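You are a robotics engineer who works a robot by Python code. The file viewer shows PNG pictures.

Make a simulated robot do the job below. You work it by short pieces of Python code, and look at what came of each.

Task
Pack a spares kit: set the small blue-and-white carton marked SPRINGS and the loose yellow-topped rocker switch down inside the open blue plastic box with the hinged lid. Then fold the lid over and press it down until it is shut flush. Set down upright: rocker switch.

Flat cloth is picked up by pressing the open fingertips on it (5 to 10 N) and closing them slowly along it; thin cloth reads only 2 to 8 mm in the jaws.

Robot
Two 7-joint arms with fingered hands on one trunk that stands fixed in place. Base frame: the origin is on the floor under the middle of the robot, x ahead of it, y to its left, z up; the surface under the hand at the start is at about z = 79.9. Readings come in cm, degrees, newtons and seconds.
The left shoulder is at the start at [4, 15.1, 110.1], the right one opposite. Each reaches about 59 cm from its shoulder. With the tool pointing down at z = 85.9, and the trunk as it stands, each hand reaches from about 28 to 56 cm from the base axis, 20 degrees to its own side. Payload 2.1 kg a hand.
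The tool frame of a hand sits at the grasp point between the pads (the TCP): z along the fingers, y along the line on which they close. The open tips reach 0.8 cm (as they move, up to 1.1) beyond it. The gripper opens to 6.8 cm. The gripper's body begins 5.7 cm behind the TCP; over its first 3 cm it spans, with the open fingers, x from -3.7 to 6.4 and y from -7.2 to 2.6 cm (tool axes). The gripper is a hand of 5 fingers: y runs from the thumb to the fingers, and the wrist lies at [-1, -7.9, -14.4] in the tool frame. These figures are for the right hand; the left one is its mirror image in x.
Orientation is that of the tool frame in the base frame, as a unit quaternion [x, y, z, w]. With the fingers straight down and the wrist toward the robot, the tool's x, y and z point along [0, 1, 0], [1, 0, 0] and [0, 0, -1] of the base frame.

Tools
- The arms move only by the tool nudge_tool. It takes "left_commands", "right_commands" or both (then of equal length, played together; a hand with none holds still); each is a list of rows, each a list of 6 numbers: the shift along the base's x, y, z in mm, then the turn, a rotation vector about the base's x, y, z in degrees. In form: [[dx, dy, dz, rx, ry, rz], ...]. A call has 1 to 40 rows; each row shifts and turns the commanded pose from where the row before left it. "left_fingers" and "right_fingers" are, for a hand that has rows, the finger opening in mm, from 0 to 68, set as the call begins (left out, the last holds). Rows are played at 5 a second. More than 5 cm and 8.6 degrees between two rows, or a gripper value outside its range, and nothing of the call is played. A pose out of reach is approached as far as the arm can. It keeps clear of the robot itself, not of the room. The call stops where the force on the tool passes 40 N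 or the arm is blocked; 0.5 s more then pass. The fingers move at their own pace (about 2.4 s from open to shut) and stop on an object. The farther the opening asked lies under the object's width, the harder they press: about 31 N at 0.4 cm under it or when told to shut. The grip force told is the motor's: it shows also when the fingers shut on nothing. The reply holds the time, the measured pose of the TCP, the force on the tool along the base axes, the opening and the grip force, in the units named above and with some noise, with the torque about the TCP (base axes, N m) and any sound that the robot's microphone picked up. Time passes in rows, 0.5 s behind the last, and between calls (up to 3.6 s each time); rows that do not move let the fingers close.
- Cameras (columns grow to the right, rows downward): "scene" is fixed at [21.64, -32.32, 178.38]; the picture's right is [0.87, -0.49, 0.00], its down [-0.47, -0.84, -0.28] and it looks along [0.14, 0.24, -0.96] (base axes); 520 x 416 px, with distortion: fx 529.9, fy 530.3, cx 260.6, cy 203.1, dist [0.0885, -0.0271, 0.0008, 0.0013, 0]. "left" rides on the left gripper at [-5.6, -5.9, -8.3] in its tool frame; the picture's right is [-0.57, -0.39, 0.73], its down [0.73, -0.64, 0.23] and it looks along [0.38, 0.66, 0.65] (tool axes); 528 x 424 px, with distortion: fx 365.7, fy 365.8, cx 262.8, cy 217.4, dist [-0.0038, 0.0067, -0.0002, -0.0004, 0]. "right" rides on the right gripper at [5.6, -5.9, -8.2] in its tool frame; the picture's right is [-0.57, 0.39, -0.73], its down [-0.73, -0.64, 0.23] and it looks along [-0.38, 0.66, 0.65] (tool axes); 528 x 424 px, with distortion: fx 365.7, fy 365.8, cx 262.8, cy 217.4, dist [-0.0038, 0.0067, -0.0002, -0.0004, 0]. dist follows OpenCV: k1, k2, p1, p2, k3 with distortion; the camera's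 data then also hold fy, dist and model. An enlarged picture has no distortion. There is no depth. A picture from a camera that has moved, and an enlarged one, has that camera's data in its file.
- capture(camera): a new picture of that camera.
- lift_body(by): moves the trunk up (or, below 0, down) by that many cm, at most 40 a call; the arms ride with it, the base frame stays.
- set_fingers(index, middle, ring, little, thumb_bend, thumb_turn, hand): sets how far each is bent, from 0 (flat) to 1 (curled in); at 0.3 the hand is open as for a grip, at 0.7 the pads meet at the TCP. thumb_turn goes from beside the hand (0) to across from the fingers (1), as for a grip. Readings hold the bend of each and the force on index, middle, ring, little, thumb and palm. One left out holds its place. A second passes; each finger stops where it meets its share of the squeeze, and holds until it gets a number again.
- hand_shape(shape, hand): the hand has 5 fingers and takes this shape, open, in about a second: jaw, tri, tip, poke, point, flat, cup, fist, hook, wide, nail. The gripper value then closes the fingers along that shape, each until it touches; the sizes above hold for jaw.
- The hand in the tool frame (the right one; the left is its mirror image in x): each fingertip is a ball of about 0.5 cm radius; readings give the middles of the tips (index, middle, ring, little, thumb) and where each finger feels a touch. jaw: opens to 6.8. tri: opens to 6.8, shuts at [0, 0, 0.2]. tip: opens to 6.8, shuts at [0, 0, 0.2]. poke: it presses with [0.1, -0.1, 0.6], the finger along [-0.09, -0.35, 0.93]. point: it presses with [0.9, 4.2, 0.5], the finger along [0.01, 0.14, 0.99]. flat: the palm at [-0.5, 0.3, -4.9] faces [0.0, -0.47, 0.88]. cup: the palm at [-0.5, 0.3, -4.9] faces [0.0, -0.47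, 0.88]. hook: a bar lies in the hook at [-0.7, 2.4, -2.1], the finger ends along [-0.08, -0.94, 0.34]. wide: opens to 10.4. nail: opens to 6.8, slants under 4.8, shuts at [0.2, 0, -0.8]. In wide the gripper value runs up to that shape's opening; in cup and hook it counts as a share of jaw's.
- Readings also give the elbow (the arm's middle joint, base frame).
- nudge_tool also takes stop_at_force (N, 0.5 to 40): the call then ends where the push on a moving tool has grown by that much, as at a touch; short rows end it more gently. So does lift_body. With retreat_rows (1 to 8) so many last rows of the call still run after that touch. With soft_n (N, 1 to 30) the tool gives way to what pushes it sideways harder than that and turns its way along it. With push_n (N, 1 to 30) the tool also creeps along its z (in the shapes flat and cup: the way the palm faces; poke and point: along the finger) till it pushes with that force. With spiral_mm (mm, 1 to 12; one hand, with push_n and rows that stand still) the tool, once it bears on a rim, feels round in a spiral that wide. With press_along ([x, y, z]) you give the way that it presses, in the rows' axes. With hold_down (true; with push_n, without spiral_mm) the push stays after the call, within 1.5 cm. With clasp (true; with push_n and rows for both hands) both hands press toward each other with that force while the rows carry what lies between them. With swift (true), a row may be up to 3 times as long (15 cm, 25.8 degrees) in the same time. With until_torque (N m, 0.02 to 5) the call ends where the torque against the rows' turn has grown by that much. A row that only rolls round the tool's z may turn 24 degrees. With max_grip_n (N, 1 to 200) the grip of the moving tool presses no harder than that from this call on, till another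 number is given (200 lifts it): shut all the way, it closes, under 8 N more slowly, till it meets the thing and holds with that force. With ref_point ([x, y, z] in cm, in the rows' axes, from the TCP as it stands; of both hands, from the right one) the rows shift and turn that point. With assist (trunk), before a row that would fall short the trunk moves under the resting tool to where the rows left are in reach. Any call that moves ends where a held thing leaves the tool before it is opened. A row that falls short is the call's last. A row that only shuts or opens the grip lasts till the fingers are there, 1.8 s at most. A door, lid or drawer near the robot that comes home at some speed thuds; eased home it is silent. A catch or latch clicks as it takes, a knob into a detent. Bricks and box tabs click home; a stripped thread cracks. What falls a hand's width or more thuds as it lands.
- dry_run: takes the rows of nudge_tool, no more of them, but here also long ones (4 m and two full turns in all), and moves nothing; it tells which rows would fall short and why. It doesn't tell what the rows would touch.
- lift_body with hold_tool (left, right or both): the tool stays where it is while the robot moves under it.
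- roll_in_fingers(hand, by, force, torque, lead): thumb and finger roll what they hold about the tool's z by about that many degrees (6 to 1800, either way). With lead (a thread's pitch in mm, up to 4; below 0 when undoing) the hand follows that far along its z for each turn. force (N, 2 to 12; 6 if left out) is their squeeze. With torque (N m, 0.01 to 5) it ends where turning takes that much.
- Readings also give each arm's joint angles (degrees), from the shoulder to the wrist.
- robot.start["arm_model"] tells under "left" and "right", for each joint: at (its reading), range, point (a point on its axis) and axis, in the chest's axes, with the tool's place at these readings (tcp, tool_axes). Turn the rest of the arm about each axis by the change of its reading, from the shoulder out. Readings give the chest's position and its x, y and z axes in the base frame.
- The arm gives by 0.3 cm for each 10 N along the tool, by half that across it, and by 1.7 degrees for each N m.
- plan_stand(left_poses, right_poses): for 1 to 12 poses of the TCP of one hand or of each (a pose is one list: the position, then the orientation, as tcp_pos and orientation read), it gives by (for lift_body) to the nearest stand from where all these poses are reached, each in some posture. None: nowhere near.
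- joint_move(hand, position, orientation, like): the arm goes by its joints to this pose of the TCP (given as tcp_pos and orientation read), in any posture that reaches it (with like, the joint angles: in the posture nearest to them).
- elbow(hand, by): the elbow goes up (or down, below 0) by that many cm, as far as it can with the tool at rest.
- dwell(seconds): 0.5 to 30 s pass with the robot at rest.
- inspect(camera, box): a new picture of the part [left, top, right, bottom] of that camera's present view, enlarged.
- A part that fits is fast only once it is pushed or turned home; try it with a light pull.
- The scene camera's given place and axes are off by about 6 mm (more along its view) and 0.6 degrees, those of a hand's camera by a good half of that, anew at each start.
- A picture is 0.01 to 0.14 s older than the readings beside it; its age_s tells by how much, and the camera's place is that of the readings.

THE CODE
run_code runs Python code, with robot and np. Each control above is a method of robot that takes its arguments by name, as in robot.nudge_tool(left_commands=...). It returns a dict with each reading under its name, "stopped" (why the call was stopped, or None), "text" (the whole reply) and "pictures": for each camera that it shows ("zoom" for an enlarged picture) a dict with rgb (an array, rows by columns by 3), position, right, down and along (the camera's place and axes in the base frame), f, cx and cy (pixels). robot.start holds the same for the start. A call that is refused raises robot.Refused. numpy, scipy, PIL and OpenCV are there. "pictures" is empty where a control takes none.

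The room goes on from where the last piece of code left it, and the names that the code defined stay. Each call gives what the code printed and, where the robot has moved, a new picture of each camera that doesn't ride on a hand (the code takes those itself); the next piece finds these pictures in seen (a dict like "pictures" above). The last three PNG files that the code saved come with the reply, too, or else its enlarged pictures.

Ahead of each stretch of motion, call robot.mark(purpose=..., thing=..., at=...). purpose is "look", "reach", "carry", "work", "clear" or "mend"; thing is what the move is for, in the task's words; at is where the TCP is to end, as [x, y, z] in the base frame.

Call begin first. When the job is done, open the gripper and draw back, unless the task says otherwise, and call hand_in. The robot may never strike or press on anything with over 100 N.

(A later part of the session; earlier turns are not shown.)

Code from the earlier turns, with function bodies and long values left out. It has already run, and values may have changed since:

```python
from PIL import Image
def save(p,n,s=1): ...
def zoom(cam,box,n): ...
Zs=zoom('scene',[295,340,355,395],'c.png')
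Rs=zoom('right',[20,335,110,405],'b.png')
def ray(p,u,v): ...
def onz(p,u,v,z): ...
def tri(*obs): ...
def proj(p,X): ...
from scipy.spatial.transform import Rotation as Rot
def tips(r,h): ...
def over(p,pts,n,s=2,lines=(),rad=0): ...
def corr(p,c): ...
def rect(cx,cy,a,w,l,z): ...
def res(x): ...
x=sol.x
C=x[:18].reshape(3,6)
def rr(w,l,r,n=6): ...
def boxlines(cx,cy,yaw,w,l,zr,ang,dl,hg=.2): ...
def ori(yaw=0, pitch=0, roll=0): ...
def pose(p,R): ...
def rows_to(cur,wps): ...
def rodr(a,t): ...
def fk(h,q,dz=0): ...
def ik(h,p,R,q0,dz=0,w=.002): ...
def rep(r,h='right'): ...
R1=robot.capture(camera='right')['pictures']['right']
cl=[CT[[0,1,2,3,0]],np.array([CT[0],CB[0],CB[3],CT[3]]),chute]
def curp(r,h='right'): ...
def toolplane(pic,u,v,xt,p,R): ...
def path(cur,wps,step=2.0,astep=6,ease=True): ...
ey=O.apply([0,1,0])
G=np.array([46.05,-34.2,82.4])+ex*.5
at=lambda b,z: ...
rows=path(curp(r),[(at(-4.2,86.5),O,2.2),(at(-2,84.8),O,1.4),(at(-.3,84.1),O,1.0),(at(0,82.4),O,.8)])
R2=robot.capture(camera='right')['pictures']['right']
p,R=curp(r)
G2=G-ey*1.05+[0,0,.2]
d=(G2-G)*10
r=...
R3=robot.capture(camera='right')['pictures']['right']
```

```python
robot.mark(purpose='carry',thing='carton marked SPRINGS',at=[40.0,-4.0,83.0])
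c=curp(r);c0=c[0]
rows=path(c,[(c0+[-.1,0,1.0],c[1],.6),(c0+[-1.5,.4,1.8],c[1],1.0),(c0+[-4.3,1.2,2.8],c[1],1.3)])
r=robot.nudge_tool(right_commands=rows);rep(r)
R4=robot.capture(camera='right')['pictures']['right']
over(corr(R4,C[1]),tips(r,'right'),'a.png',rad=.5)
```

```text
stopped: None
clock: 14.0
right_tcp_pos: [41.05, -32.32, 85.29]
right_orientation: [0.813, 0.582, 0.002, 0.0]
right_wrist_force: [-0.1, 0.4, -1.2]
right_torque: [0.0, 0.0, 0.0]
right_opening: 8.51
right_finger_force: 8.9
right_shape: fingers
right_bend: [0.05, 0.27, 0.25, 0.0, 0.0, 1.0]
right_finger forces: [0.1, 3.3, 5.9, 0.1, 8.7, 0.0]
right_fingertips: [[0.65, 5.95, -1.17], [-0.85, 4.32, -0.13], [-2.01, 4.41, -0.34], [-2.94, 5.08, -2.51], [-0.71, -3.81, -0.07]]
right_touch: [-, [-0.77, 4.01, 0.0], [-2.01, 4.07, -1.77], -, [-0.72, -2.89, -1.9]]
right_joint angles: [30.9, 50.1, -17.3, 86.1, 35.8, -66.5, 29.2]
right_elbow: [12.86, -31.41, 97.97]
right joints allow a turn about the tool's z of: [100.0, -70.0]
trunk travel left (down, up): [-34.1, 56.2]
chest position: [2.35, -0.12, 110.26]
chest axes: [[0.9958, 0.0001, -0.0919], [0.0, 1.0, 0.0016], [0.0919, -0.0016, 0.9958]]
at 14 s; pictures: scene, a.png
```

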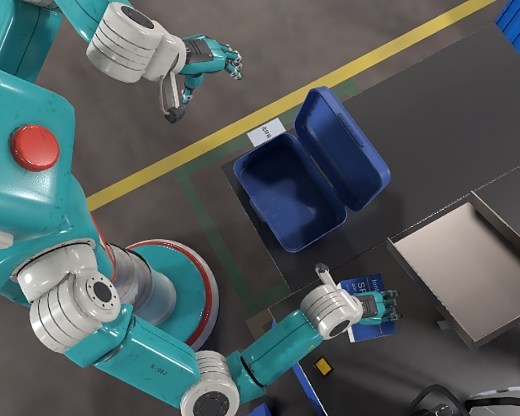

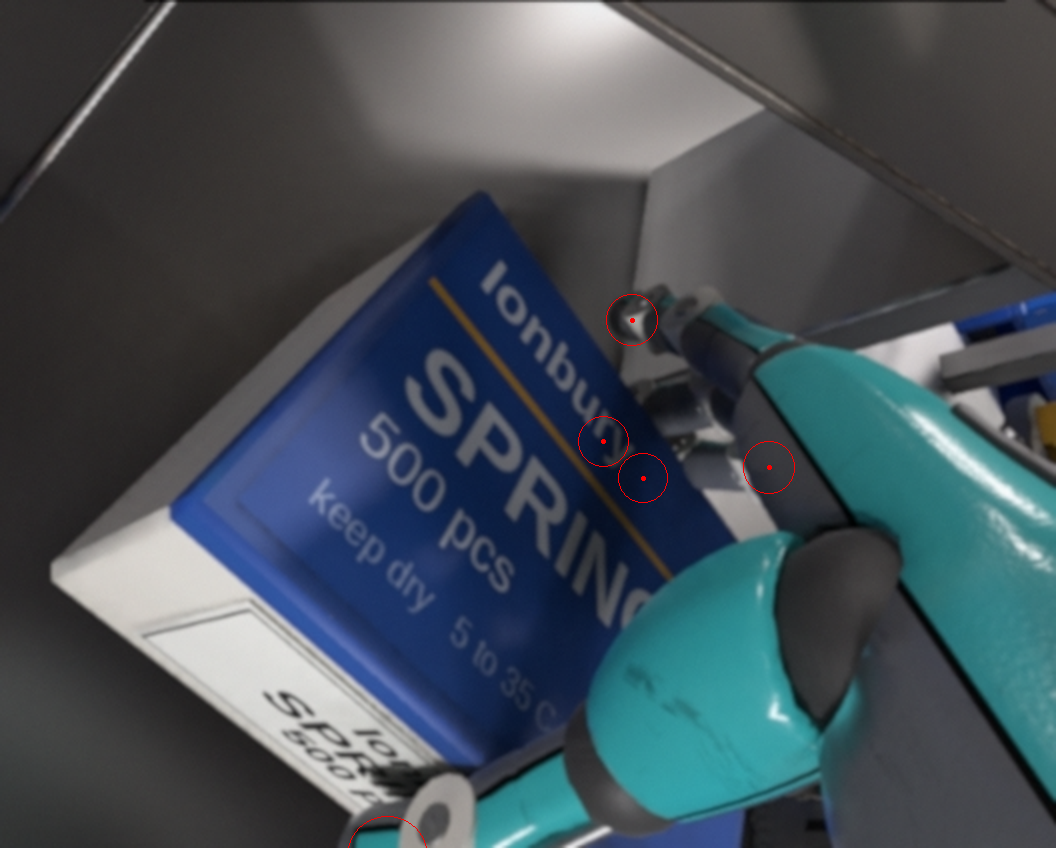

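```python
BC=np.array([40.65,-8.2,0]);BY=2.9;Rb_=Rot.from_euler('z',BY,degrees=True)
def bx(a,b,z): return BC+Rb_.apply([a,b,z])
T1=bx(-.75,3.75,83.0)
robot.mark(purpose='carry',thing='carton marked SPRINGS',at=[float(a) for a in T1])
c=curp(r)
rows=path(c,[([40.5,-28,88.3],ori(-14),2.0),([40.1,-22,89.4],ori(-8),2.5),(bx(-.75,-1,89.2),ori(2),2.5),(bx(-.75,3.75,88.3),ori(3),2.0)])
dr=robot.dry_run(right_commands=rows)['text'];print(dr,len(rows))
if dr.startswith('every'):
    r=robot.nudge_tool(right_commands=rows);rep(r)
    R5=robot.capture(camera='right')['pictures']['right']
    BL=boxlines(40.65,-8.2,2.9,13.9,20.8,84.5,106,2.3)
    over(corr(R5,C[1]),tips(r,'right'),'a.png',lines=BL,rad=.5)
    Z5=robot.inspect(camera='scene',box=[220,75,410,265])['pictures']['zoom']
    over(corr(Z5,C[0]),tips(r,'right'),'b.png',lines=BL,rad=.5)
```

```text
every row is in reach
right fingertips at the last pose, as now bent (base frame): [[45.6, -3.5, 89.6], [44.0, -5.0, 88.5], [44.1, -6.2, 88.7], [44.9, -7.2, 90.9], [35.9, -5.3, 88.5]] 14
stopped: None
clock: 17.8
right_tcp_pos: [39.86, -4.59, 88.66]
right_orientation: [0.69, 0.723, -0.003, 0.0]
right_wrist_force: [-1.0, -0.1, -2.5]
right_torque: [0.01, 0.02, 0.01]
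right_opening: 8.5
right_finger_force: 8.9
right_shape: fingers
right_bend: [0.05, 0.27, 0.25, 0.0, 0.0, 1.0]
right_finger forces: [0.0, 3.3, 5.7, 0.0, 8.6, 0.0]
right_fingertips: [[0.65, 5.95, -1.17], [-0.85, 4.32, -0.13], [-2.01, 4.41, -0.34], [-2.94, 5.08, -2.51], [-0.71, -3.81, -0.07]]
right_touch: [-, [-0.76, 3.96, -0.08], [-2.08, 4.15, -1.71], -, [-0.68, -2.91, -1.9]]
right_joint angles: [45.8, 17.4, -43.9, 104.2, 16.1, -93.5, 43.5]
right_elbow: [19.54, -19.88, 94.95]
right joints allow a turn about the tool's z of: [70.0, -120.0]
trunk travel left (down, up): [-34.1, 56.2]
chest position: [2.53, -0.12, 110.24]
chest axes: [[0.9957, 0.0, -0.0921], [0.0, 1.0, 0.0002], [0.0921, -0.0002, 0.9957]]
at 18 s; pictures: scene, a.png, b.png
```

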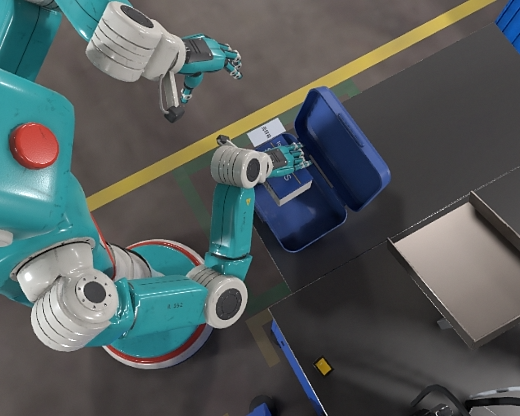

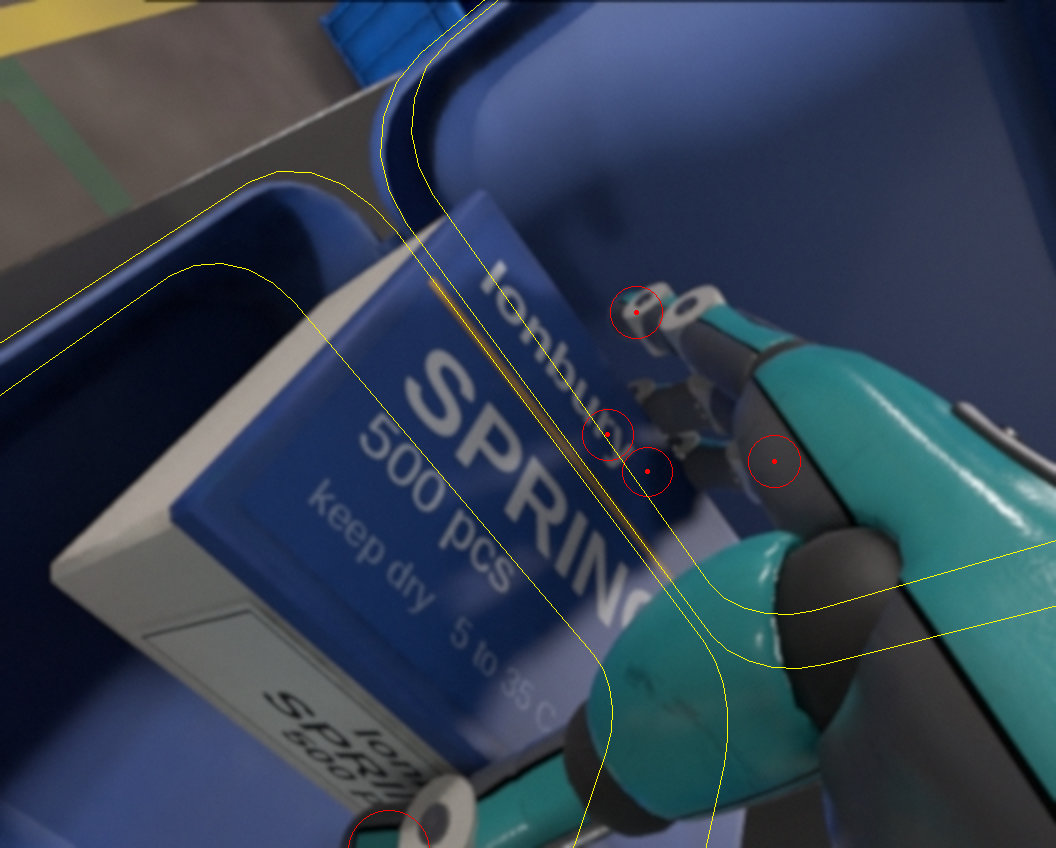

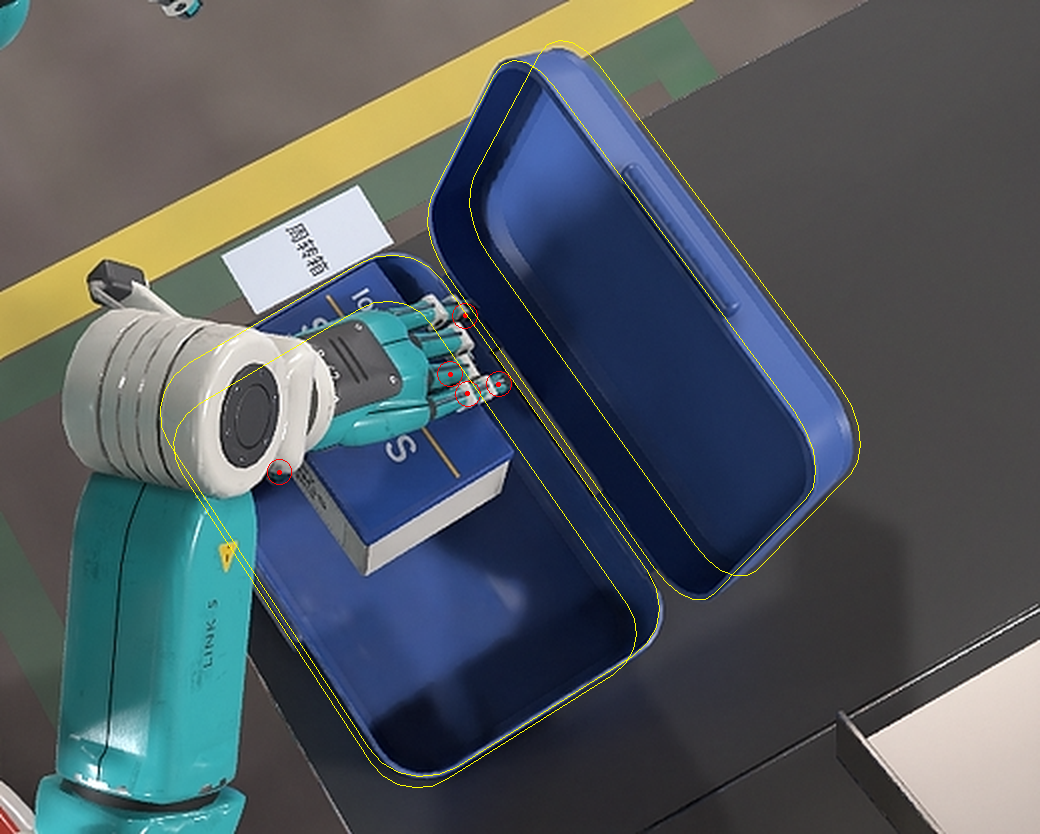

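```python
robot.mark(purpose='carry',thing='carton marked SPRINGS',at=[39.8,-4.7,82.9])
rows=[[0,-.5,-10,0,0,0]]*4+[[0,0,-5,0,0,0]]*2+[[0,0,-2,0,0,0]]*6
r=robot.nudge_tool(right_commands=rows,stop_at_force=2.5);rep(r)
R6=robot.capture(camera='right')['pictures']['right']
over(corr(R6,C[1]),tips(r,'right'),'a.png',lines=BL[:1],rad=.5)
Z5=robot.inspect(camera='scene',box=[220,120,370,265])['pictures']['zoom']
over(corr(Z5,C[0]),[],'b.png')
```

```text
stopped: stopped in row 10 (right hand): the force on the tool changed by as much as was asked; the commanded pose now lies on the row's line, as far along as the tool got
clock: 21.0
right_tcp_pos: [39.56, -4.6, 83.11]
right_orientation: [0.69, 0.723, -0.003, 0.001]
right_wrist_force: [0.2, -0.1, -0.4]
right_torque: [0.02, -0.06, -0.04]
right_opening: 8.51
right_finger_force: 8.7
right_shape: fingers
right_bend: [0.05, 0.27, 0.25, 0.0, 0.0, 1.0]
right_finger forces: [0.0, 3.4, 5.6, 0.1, 8.5, 0.0]
right_fingertips: [[0.65, 5.95, -1.17], [-0.85, 4.32, -0.13], [-2.01, 4.41, -0.34], [-2.94, 5.08, -2.51], [-0.71, -3.81, -0.07]]
right_touch: [-, [-0.84, 3.93, -0.07], [-2.01, 4.09, -1.73], -, [-0.73, -2.92, -1.89]]
right_joint angles: [39.8, 18.5, -47.9, 98.0, 11.6, -81.5, 45.8]
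right_elbow: [17.87, -20.15, 93.59]
right joints allow a turn about the tool's z of: [100.0, -110.0]
trunk travel left (down, up): [-34.1, 56.2]
chest position: [2.49, -0.12, 110.26]
chest axes: [[0.9958, 0.0, -0.0917], [0.0, 1.0, 0.0002], [0.0917, -0.0002, 0.9958]]
stopped in row 10 (right hand): the force on the tool changed by as much as was asked; the commanded pose now lies on the row's line, as far along as the tool got
at 21 s; pictures: scene, a.png, b.png
```

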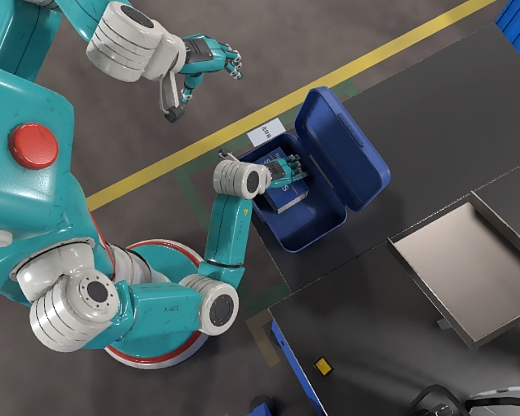

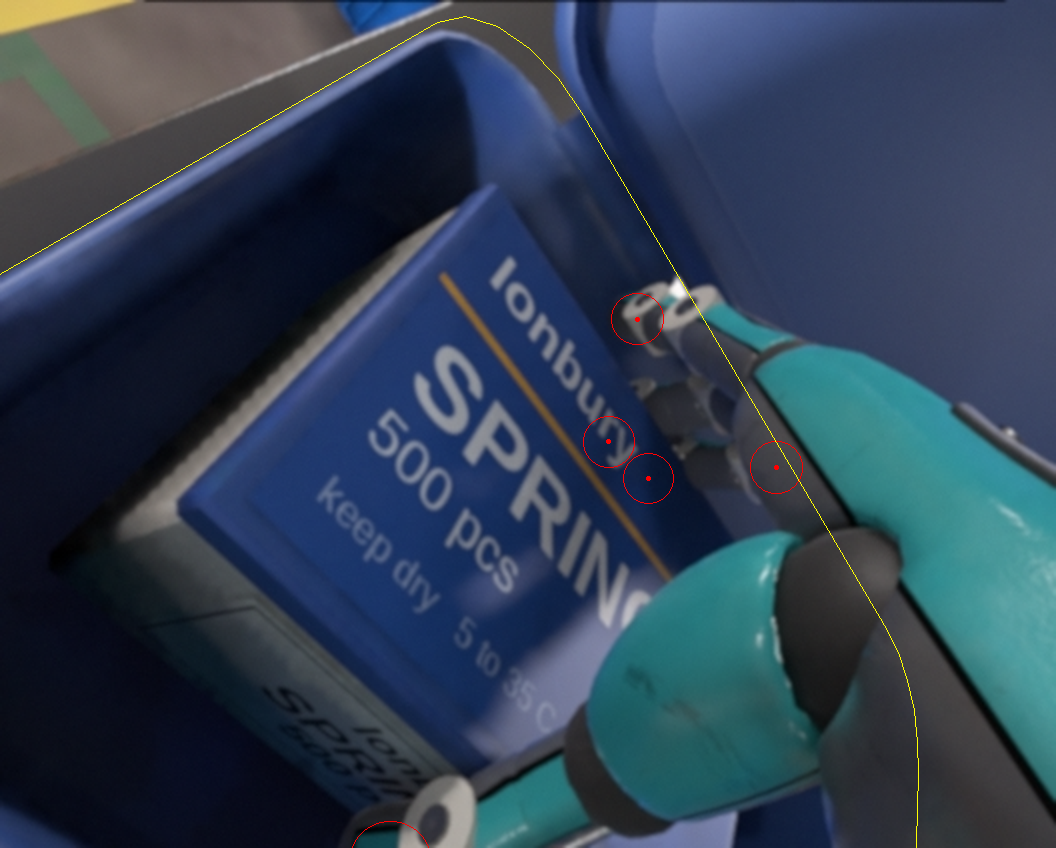

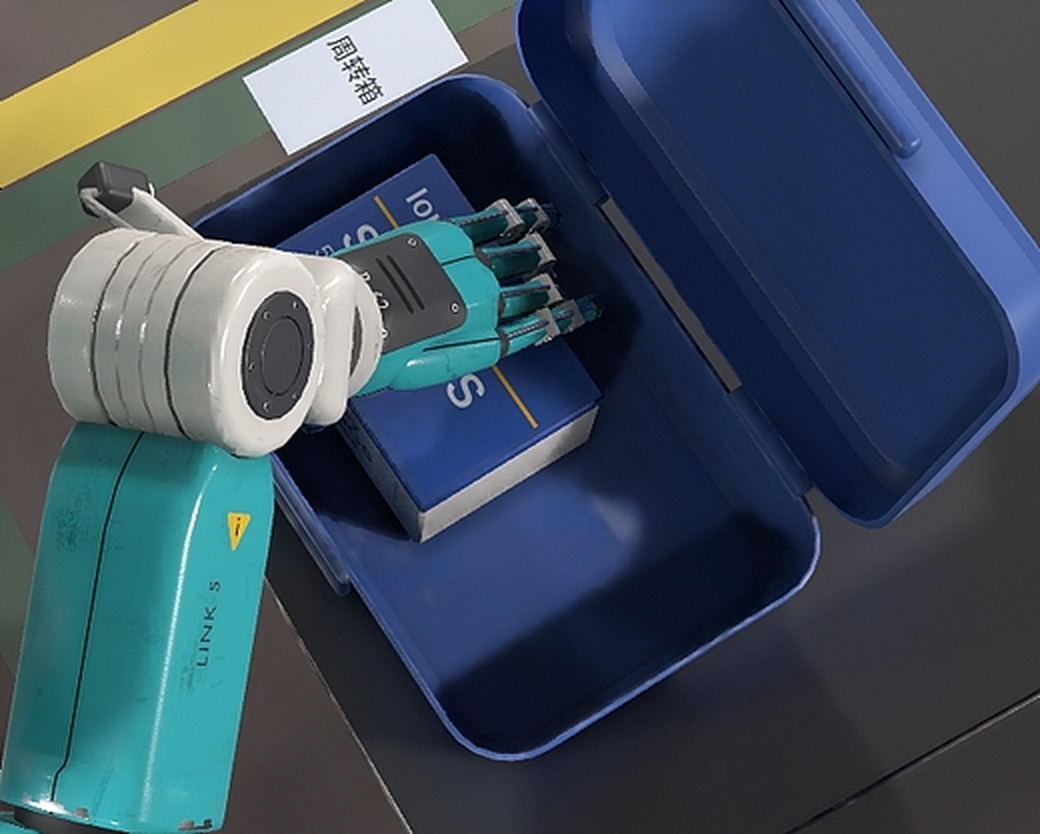

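```python
robot.mark(purpose='clear',thing='carton marked SPRINGS',at=[39.6,-5.0,88.5])
r=robot.set_fingers(hand='right',middle=.13,ring=.1,thumb_bend=.13);rep(r)
R7=robot.capture(camera='right')['pictures']['right']
over(corr(R7,C[1]),tips(r,'right'),'a.png',rad=.5)
Z7=robot.inspect(camera='scene',box=[250,310,380,416])['pictures']['zoom']
SW=rect(*x[24:30])
over(corr(Z7,C[0]),[],'b.png',lines=[SW[[0,1,2,3,0]]])
Z7c=corr(Z7,C[0])
```

```text
stopped: None
clock: 22.3
right_tcp_pos: [39.55, -4.62, 83.12]
right_orientation: [0.69, 0.723, -0.003, 0.001]
right_wrist_force: [0.0, -0.5, -0.4]
right_mean force: [-0.09, 0.0, -0.07]
right_torque: [0.02, 0.0, 0.02]
right_opening: 9.23
right_finger_force: 0.1
right_shape: fingers
right_bend: [0.05, 0.14, 0.09, 0.0, 0.1, 1.0]
right_finger forces: [0.0, 0.0, 0.0, 0.0, 0.0, 0.0]
right_fingertips: [[0.65, 5.95, -1.17], [-0.69, 5.67, -0.27], [-2.04, 5.68, -0.88], [-2.93, 5.22, -2.59], [-1.81, -4.46, -0.42]]
right_joint angles: [39.9, 18.5, -47.8, 98.0, 11.7, -81.6, 45.8]
right_elbow: [17.87, -20.15, 93.59]
trunk travel left (down, up): [-34.1, 56.2]
chest position: [2.49, -0.12, 110.26]
chest axes: [[0.9958, 0.0, -0.0917], [0.0, 1.0, 0.0002], [0.0917, -0.0002, 0.9958]]
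at 22 s; pictures: scene, a.png, b.png
```

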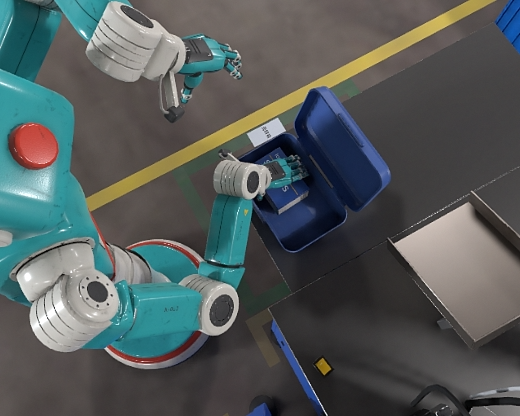

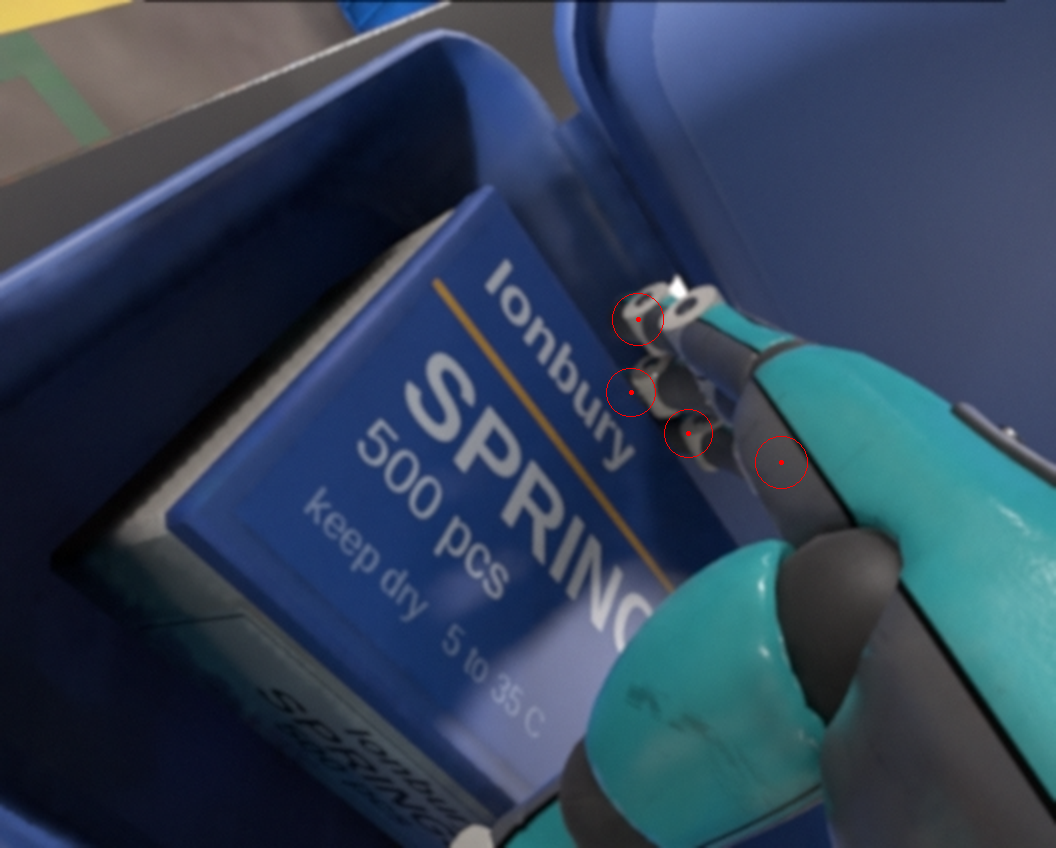

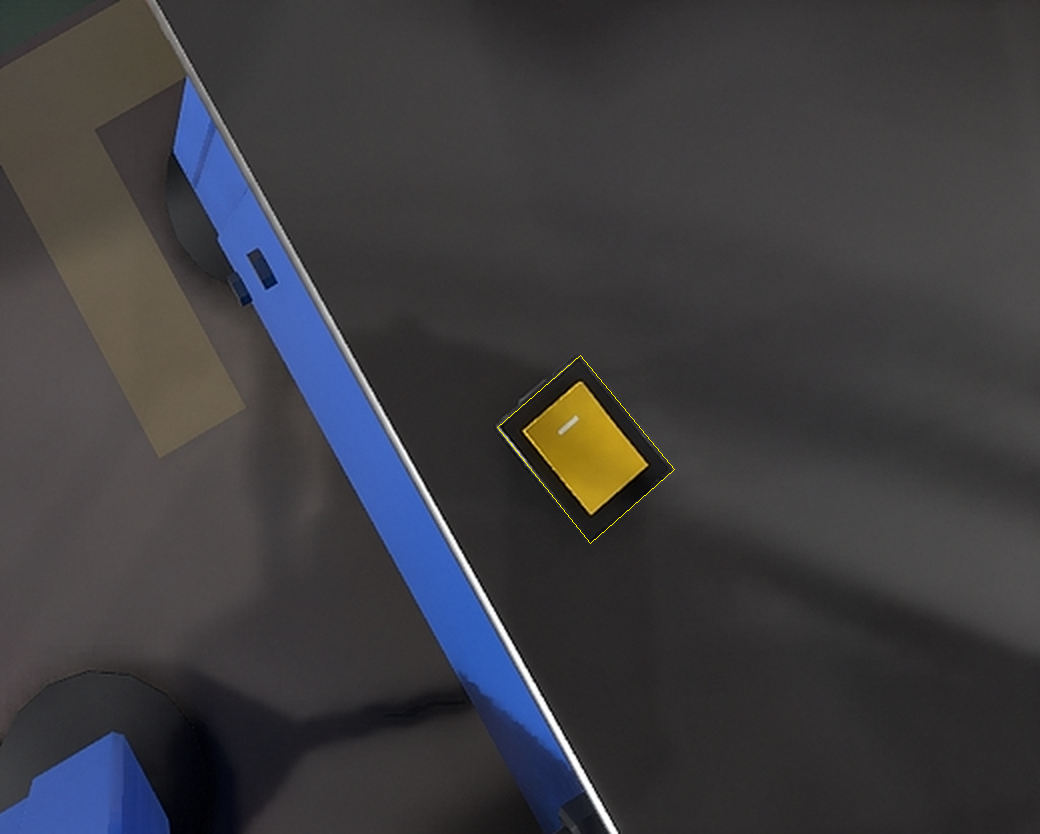

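```python
c=curp(r);SC=np.array([30.28,-37.88,0])
rows=path(c,[(c[0]+[0,0,3.0],c[1],1.5),([39.0,-8,88.6],ori(3),2.5),([35,-22,89.5],ori(6),3.5),([30.6,-35,88],ori(9.8),3.5),([30.3,-37.75,86],ori(9.8),2)])
dr=robot.dry_run(right_commands=rows+[[0,0,-45,0,0,0]])['text'];print(dr,len(rows))
if dr.startswith('every'):
    robot.mark(purpose='reach',thing='rocker switch',at=[30.3,-37.75,81.7])
    r=robot.nudge_tool(right_commands=rows);rep(r)
    if r['stopped'] is None:
        r=robot.hand_shape(shape='tri',hand='right');rep(r)
    R8=robot.capture(camera='right')['pictures']['right']
    over(corr(R8,C[1]),tips(r,'right'),'a.png',rad=.5,lines=[SW[[0,1,2,3,0]]])
```

```text
every row is in reach
right fingertips at the last pose, as now bent (base frame): [[36.2, -36.1, 82.6], [36.1, -37.4, 81.7], [36.4, -38.8, 82.3], [36.0, -39.8, 84.0], [26.4, -40.3, 81.9]] 15
stopped: None
clock: 26.6
right_tcp_pos: [30.41, -37.9, 85.88]
right_orientation: [0.645, 0.765, 0.003, 0.0]
right_wrist_force: [-0.4, -0.3, 0.2]
right_torque: [0.03, 0.01, 0.01]
right_opening: 9.24
right_finger_force: 0.0
right_shape: fingers
right_bend: [0.05, 0.13, 0.09, 0.0, 0.1, 1.0]
right_finger forces: [0.1, 0.0, 0.0, 0.1, 0.0, 0.0]
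right_fingertips: [[0.69, 5.97, -1.17], [-0.64, 5.85, -0.24], [-2.04, 5.68, -0.88], [-2.93, 5.22, -2.59], [-1.81, -4.46, -0.42]]
right_joint angles: [-23.8, 69.0, 24.3, 93.6, 83.1, -49.3, -19.6]
right_elbow: [2.55, -35.83, 102.97]
right joints allow a turn about the tool's z of: [190.0, -80.0]
trunk travel left (down, up): [-34.1, 56.2]
chest position: [2.49, -0.22, 110.04]
chest axes: [[0.9958, 0.0002, -0.0911], [0.0, 1.0, 0.0019], [0.0911, -0.0019, 0.9958]]
stopped: None
clock: 27.5
right_tcp_pos: [30.41, -37.88, 85.88]
right_orientation: [0.645, 0.765, 0.003, 0.0]
right_wrist_force: [-0.4, -0.2, 0.9]
right_torque: [-0.01, -0.01, 0.03]
right_opening: 6.27
right_finger_force: 0.1
right_shape: tri
right_bend: [0.31, 0.29, 0.91, 0.92, 0.36, 0.99]
right_finger forces: [0.0, 0.0, 0.0, 0.0, 0.0, 0.1]
right_fingertips: [[0.54, 3.94, 0.21], [-0.57, 3.89, 0.38], [-1.7, -0.54, -3.24], [-2.41, -0.69, -3.61], [-0.14, -3.91, 0.13]]
right_joint angles: [-23.8, 69.0, 24.3, 93.6, 83.1, -49.3, -19.6]
right_elbow: [2.55, -35.83, 102.97]
trunk travel left (down, up): [-34.1, 56.2]
chest position: [2.49, -0.22, 110.04]
chest axes: [[0.9958, 0.0002, -0.0911], [0.0, 1.0, 0.0019], [0.0911, -0.0019, 0.9958]]
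at 28 s; pictures: scene, a.png
```

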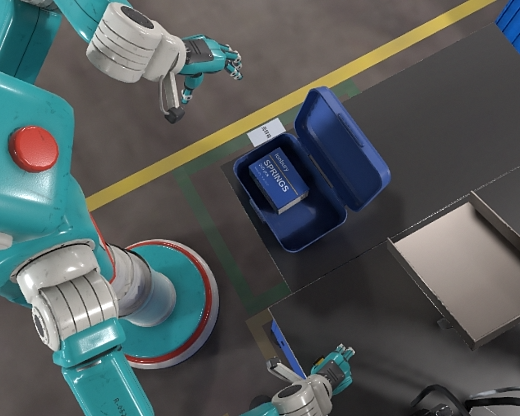

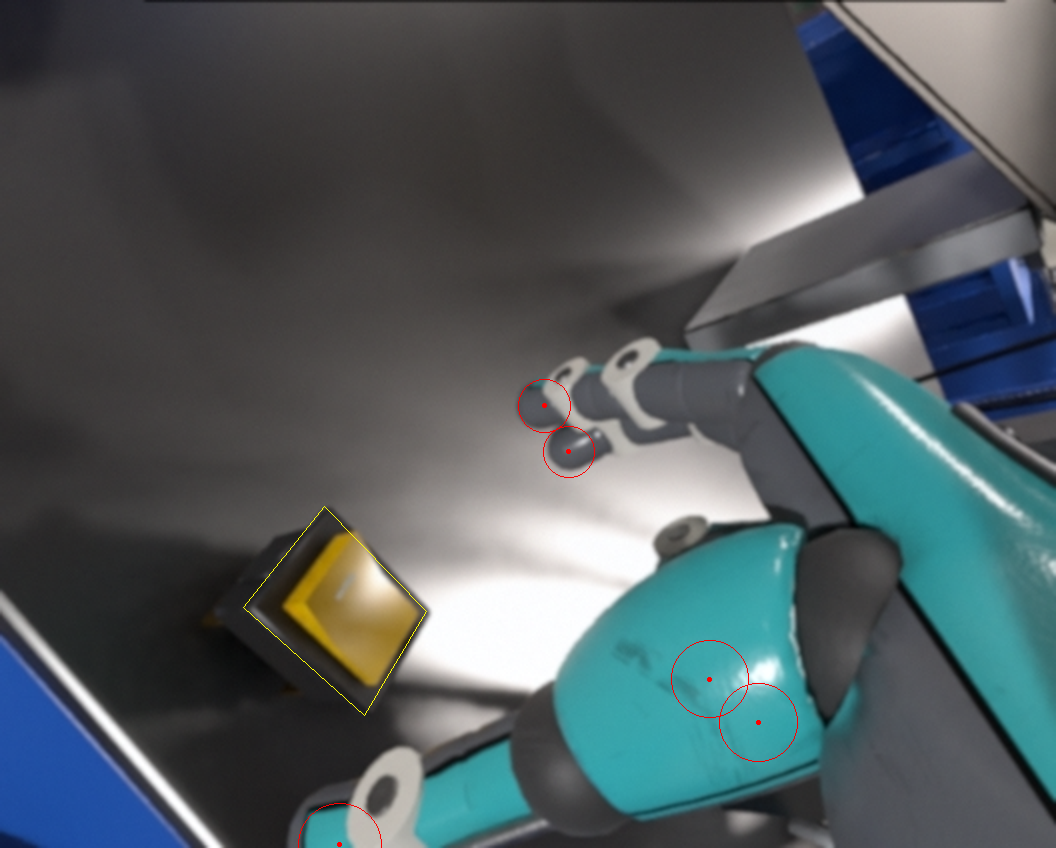

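```python
Z8=robot.inspect(camera='right',box=[85,240,235,370])['pictures']['zoom']
Image.fromarray((255*(Z8['rgb']/255.)**.55).astype('uint8')).resize((1056,850),Image.LANCZOS).save('a.png')
Z9=robot.inspect(camera='scene',box=[220,120,370,265])['pictures']['zoom'];save(Z9,'b.png',2)
p,R=curp(r);print(toolplane(corr(R8,C[1]),680/2,537/2,-1.2,p,R))
```

```text
[-1.2   1.64 -2.46]
at 28 s; pictures: a.png, b.png
```

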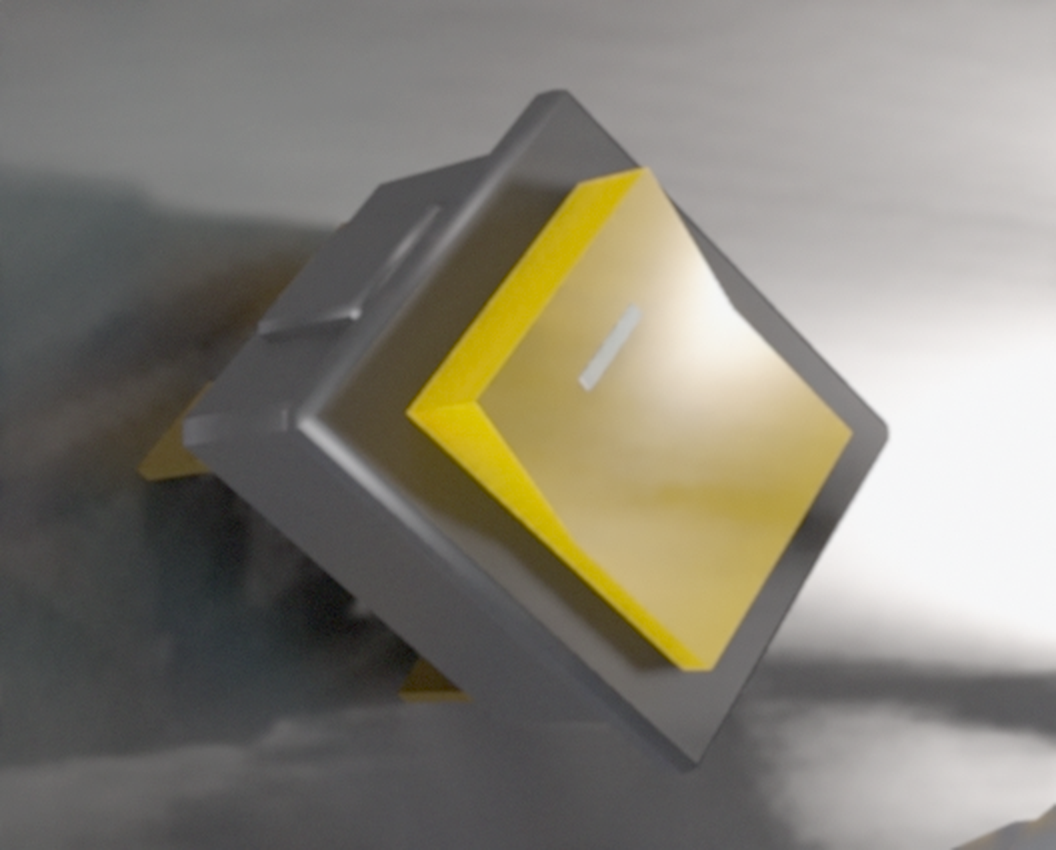

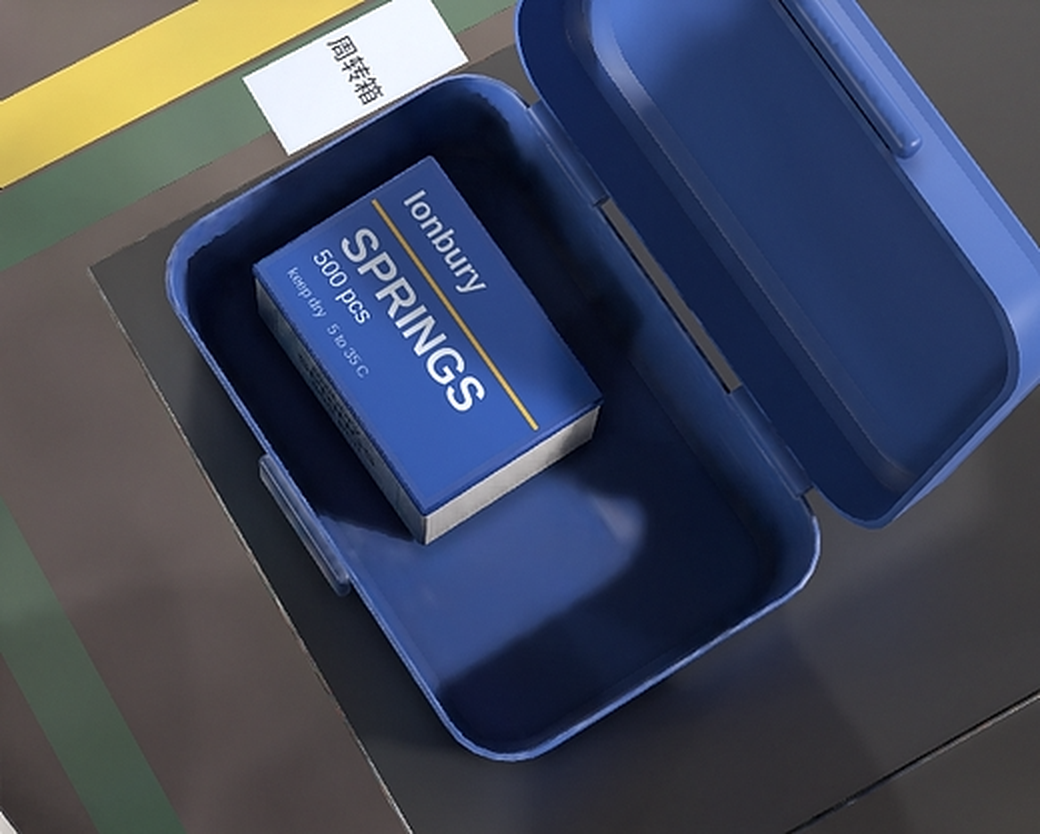

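```python
Z8c=corr(Z8,C[1]);Rsc=corr(Rs,C[1]);Zsc=corr(Zs,C[0])
Q=[]
for a,b,c_ in [((565,90),(207,105),(242,113)),((890,432),(369,184),(331,222)),((697,770),(286,329),(251,292)),((300,425),(109,253),(161,182))]:
    X,e=tri((Z8c,a[0]/2,a[1]/2),(Rsc,*b),(Zsc,*c_));Q.append(X);print(X,e)
Q=np.array(Q);print(Q.mean(0))
print('rocker',tri((Z8c,478/2,402/2),(Rsc,168,244)))
for z in (80.6,80.9,81.2):print('body',onz(Z8c,183/2,432/2,z),onz(Z8c,380/2,185/2,z))
print('feet',onz(Z8c,140/2,472/2,79.9),onz(Z8c,210/2,383/2,79.9),onz(Z8c,400/2,695/2,79.9))
Z9c=corr(Z9,C[0]);print('carton in box',onz(Z9c,427/2,545/2,80.25),onz(Z9c,591/2,440/2,80.25),onz(Z9c,424/2,511/2,84.6),onz(Z9c,602/2,400/2,84.6))
```

```text
[ 31.17 -36.2   82.51] 0.06
[ 31.67 -39.17  82.53] 0.05
[ 29.34 -39.54  82.65] 0.04
[ 28.82 -36.58  82.52] 0.08
[ 30.25 -37.87  82.55]
rocker (array([ 29.24, -36.91,  83.35]), np.float64(0.05))
body [ 29.12 -36.77  80.6 ] [ 30.95 -36.41  80.6 ]
body [ 29.   -36.69  80.9 ] [ 30.79 -36.35  80.9 ]
body [ 28.89 -36.62  81.2 ] [ 30.63 -36.28  81.2 ]
feet [ 29.06 -36.95  79.9 ] [ 29.69 -36.82  79.9 ] [ 29.44 -39.1   79.9 ]
carton in box [ 37.41 -10.39  80.25] [44.02 -9.93 80.25] [ 37.2  -10.34  84.6 ] [44.03 -9.94 84.6 ]
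at 28 s; pictures: none, as the robot has not moved
```

```python
c=curp(r);GS=np.array([30.25,-37.85,81.95])
robot.mark(purpose='reach',thing='rocker switch',at=[float(a) for a in GS])
r=robot.nudge_tool(right_commands=path(c,[(GS,c[1],1.0)]),right_fingers=40);rep(r)
if r['stopped'] is None and np.linalg.norm(curp(r)[0]-GS)<.4 and max(r['right_finger forces'])<.5:
    r=robot.nudge_tool(right_commands=[[0]*6]*2,right_fingers=5,max_grip_n=7);rep(r)
R9=robot.capture(camera='right')['pictures']['right']
over(corr(R9,C[1]),tips(r,'right'),'a.png',rad=.5,lines=[Q[[0,1,2,3,0]]])
```

```text
stopped: None
clock: 29.0
right_tcp_pos: [30.32, -37.68, 81.79]
right_orientation: [0.645, 0.764, 0.004, 0.001]
right_wrist_force: [0.0, -0.4, -1.2]
right_torque: [-0.01, 0.04, 0.03]
right_opening: 3.82
right_finger_force: 0.0
right_shape: tri
right_bend: [0.47, 0.47, 0.95, 0.96, 0.5, 1.0]
right_finger forces: [0.0, 0.0, 0.0, 0.0, 0.0, 0.1]
right_fingertips: [[0.6, 2.42, 0.29], [-0.68, 2.42, 0.16], [-1.66, -0.49, -3.61], [-2.43, -0.54, -4.04], [-0.01, -2.5, 0.16]]
right_joint angles: [-17.3, 66.0, 12.5, 88.5, 82.3, -43.1, -23.7]
right_elbow: [3.03, -35.07, 101.29]
right joints allow a turn about the tool's z of: [180.0, -70.0]
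trunk travel left (down, up): [-34.1, 56.2]
chest position: [2.49, -0.21, 110.04]
chest axes: [[0.9958, 0.0002, -0.0911], [0.0, 1.0, 0.0018], [0.0911, -0.0018, 0.9958]]
stopped: None
clock: 30.4
right_tcp_pos: [30.33, -37.67, 81.8]
right_orientation: [0.645, 0.764, 0.004, 0.001]
right_wrist_force: [-0.2, -0.3, 0.0]
right_mean force: [0.34, -0.04, 0.18]
right_torque: [0.02, -0.03, -0.04]
right_opening: 1.5
right_finger_force: 6.9
right_shape: tri
right_bend: [0.6, 0.6, 0.98, 1.0, 0.6, 1.0]
right_finger forces: [4.0, 3.1, 0.1, 0.0, 6.8, 0.1]
right_fingertips: [[0.56, 1.3, 0.3], [-0.61, 1.19, 0.25], [-1.59, -0.5, -3.97], [-2.49, -0.6, -4.45], [0.0, -1.5, 0.23]]
right_touch: [[0.52, 0.96, 0.33], [-0.67, 1.01, 0.28], -, -, [-0.01, -1.23, 0.2]]
right_joint angles: [-17.3, 66.0, 12.6, 88.5, 82.3, -43.2, -23.7]
right_elbow: [3.03, -35.07, 101.29]
right joints allow a turn about the tool's z of: [180.0, -70.0]
trunk travel left (down, up): [-34.1, 56.2]
chest position: [2.49, -0.21, 110.04]
chest axes: [[0.9958, 0.0002, -0.0911], [0.0, 1.0, 0.0018], [0.0911, -0.0018, 0.9958]]
at 30 s; pictures: scene, a.png
```

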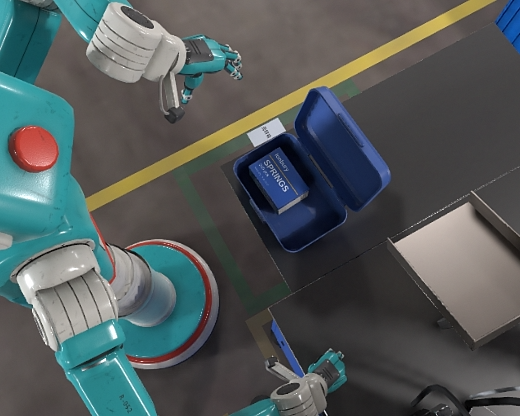

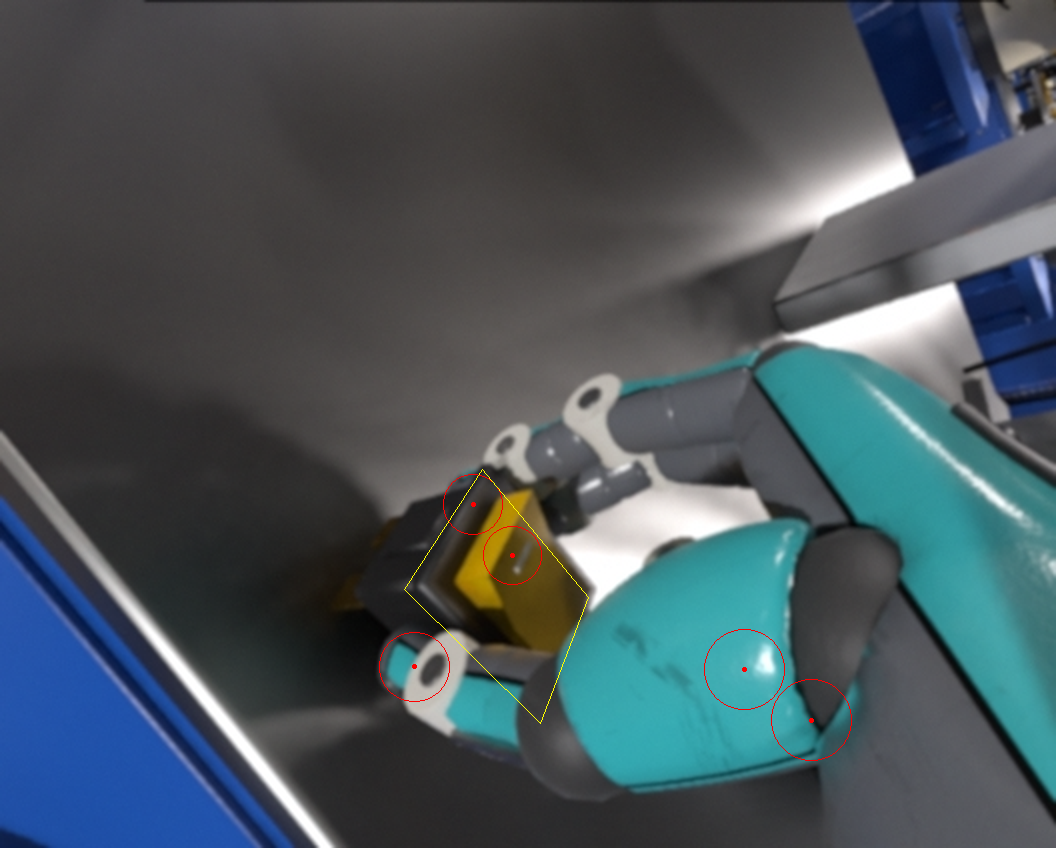

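```python
c=curp(r);Rg=c[1];yz=lambda a:Rot.from_euler('z',a,degrees=True)*Rg
T2=np.array([40.9,-13.4,82.1])
rows=path(c,[(c[0]+[.2,.3,2.2],Rg,1.5),([33.5,-33,87.5],yz(-2),2.8),([38.8,-22,88.8],yz(-5),3.0),([40.8,-15,87.7],yz(-6.8),2.5),([40.9,-13.4,85.0],yz(-6.8),1.5)])
dr=robot.dry_run(right_commands=rows+[[0,0,-32,0,0,0]])['text'];print(dr,len(rows))
if dr.startswith('every'):
    robot.mark(purpose='carry',thing='rocker switch',at=[float(a) for a in T2])
    r=robot.nudge_tool(right_commands=rows);rep(r)
    R10=robot.capture(camera='right')['pictures']['right']
    over(corr(R10,C[1]),tips(r,'right'),'a.png',rad=.5,lines=BL[:1])
    Z5=robot.inspect(camera='scene',box=[220,120,370,265])['pictures']['zoom'];save(Z5,'b.png',2)
```

```text
every row is in reach
right fingertips at the last pose, as now bent (base frame): [[42.1, -12.7, 81.7], [42.1, -13.9, 81.7], [40.4, -15.1, 86.0], [40.4, -15.9, 86.4], [39.3, -13.5, 81.8]] 14
stopped: None
clock: 34.2
right_tcp_pos: [40.95, -13.51, 85.03]
right_orientation: [0.688, 0.726, 0.0, 0.0]
right_wrist_force: [0.3, -0.1, -0.8]
right_torque: [0.0, 0.0, 0.0]
right_opening: 1.59
right_finger_force: 7.0
right_shape: tri
right_bend: [0.59, 0.6, 1.0, 1.0, 0.6, 1.0]
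right_finger forces: [4.1, 2.6, 0.0, 0.1, 6.7, 0.0]
right_fingertips: [[0.56, 1.3, 0.3], [-0.59, 1.27, 0.2], [-1.59, -0.3, -4.3], [-2.4, -0.45, -4.67], [0.05, -1.42, 0.23]]
right_touch: [[0.57, 1.04, 0.29], [-0.61, 1.04, 0.17], -, -, [0.12, -1.2, 0.18]]
right_joint angles: [38.5, 33.9, -37.2, 102.0, 25.9, -76.7, 35.5]
right_elbow: [16.09, -26.03, 95.19]
right joints allow a turn about the tool's z of: [120.0, -100.0]
trunk travel left (down, up): [-34.1, 56.2]
chest position: [2.42, -0.14, 110.06]
chest axes: [[0.9958, 0.0001, -0.092], [0.0, 1.0, 0.0007], [0.092, -0.0007, 0.9958]]
at 34 s; pictures: scene, a.png, b.png
```

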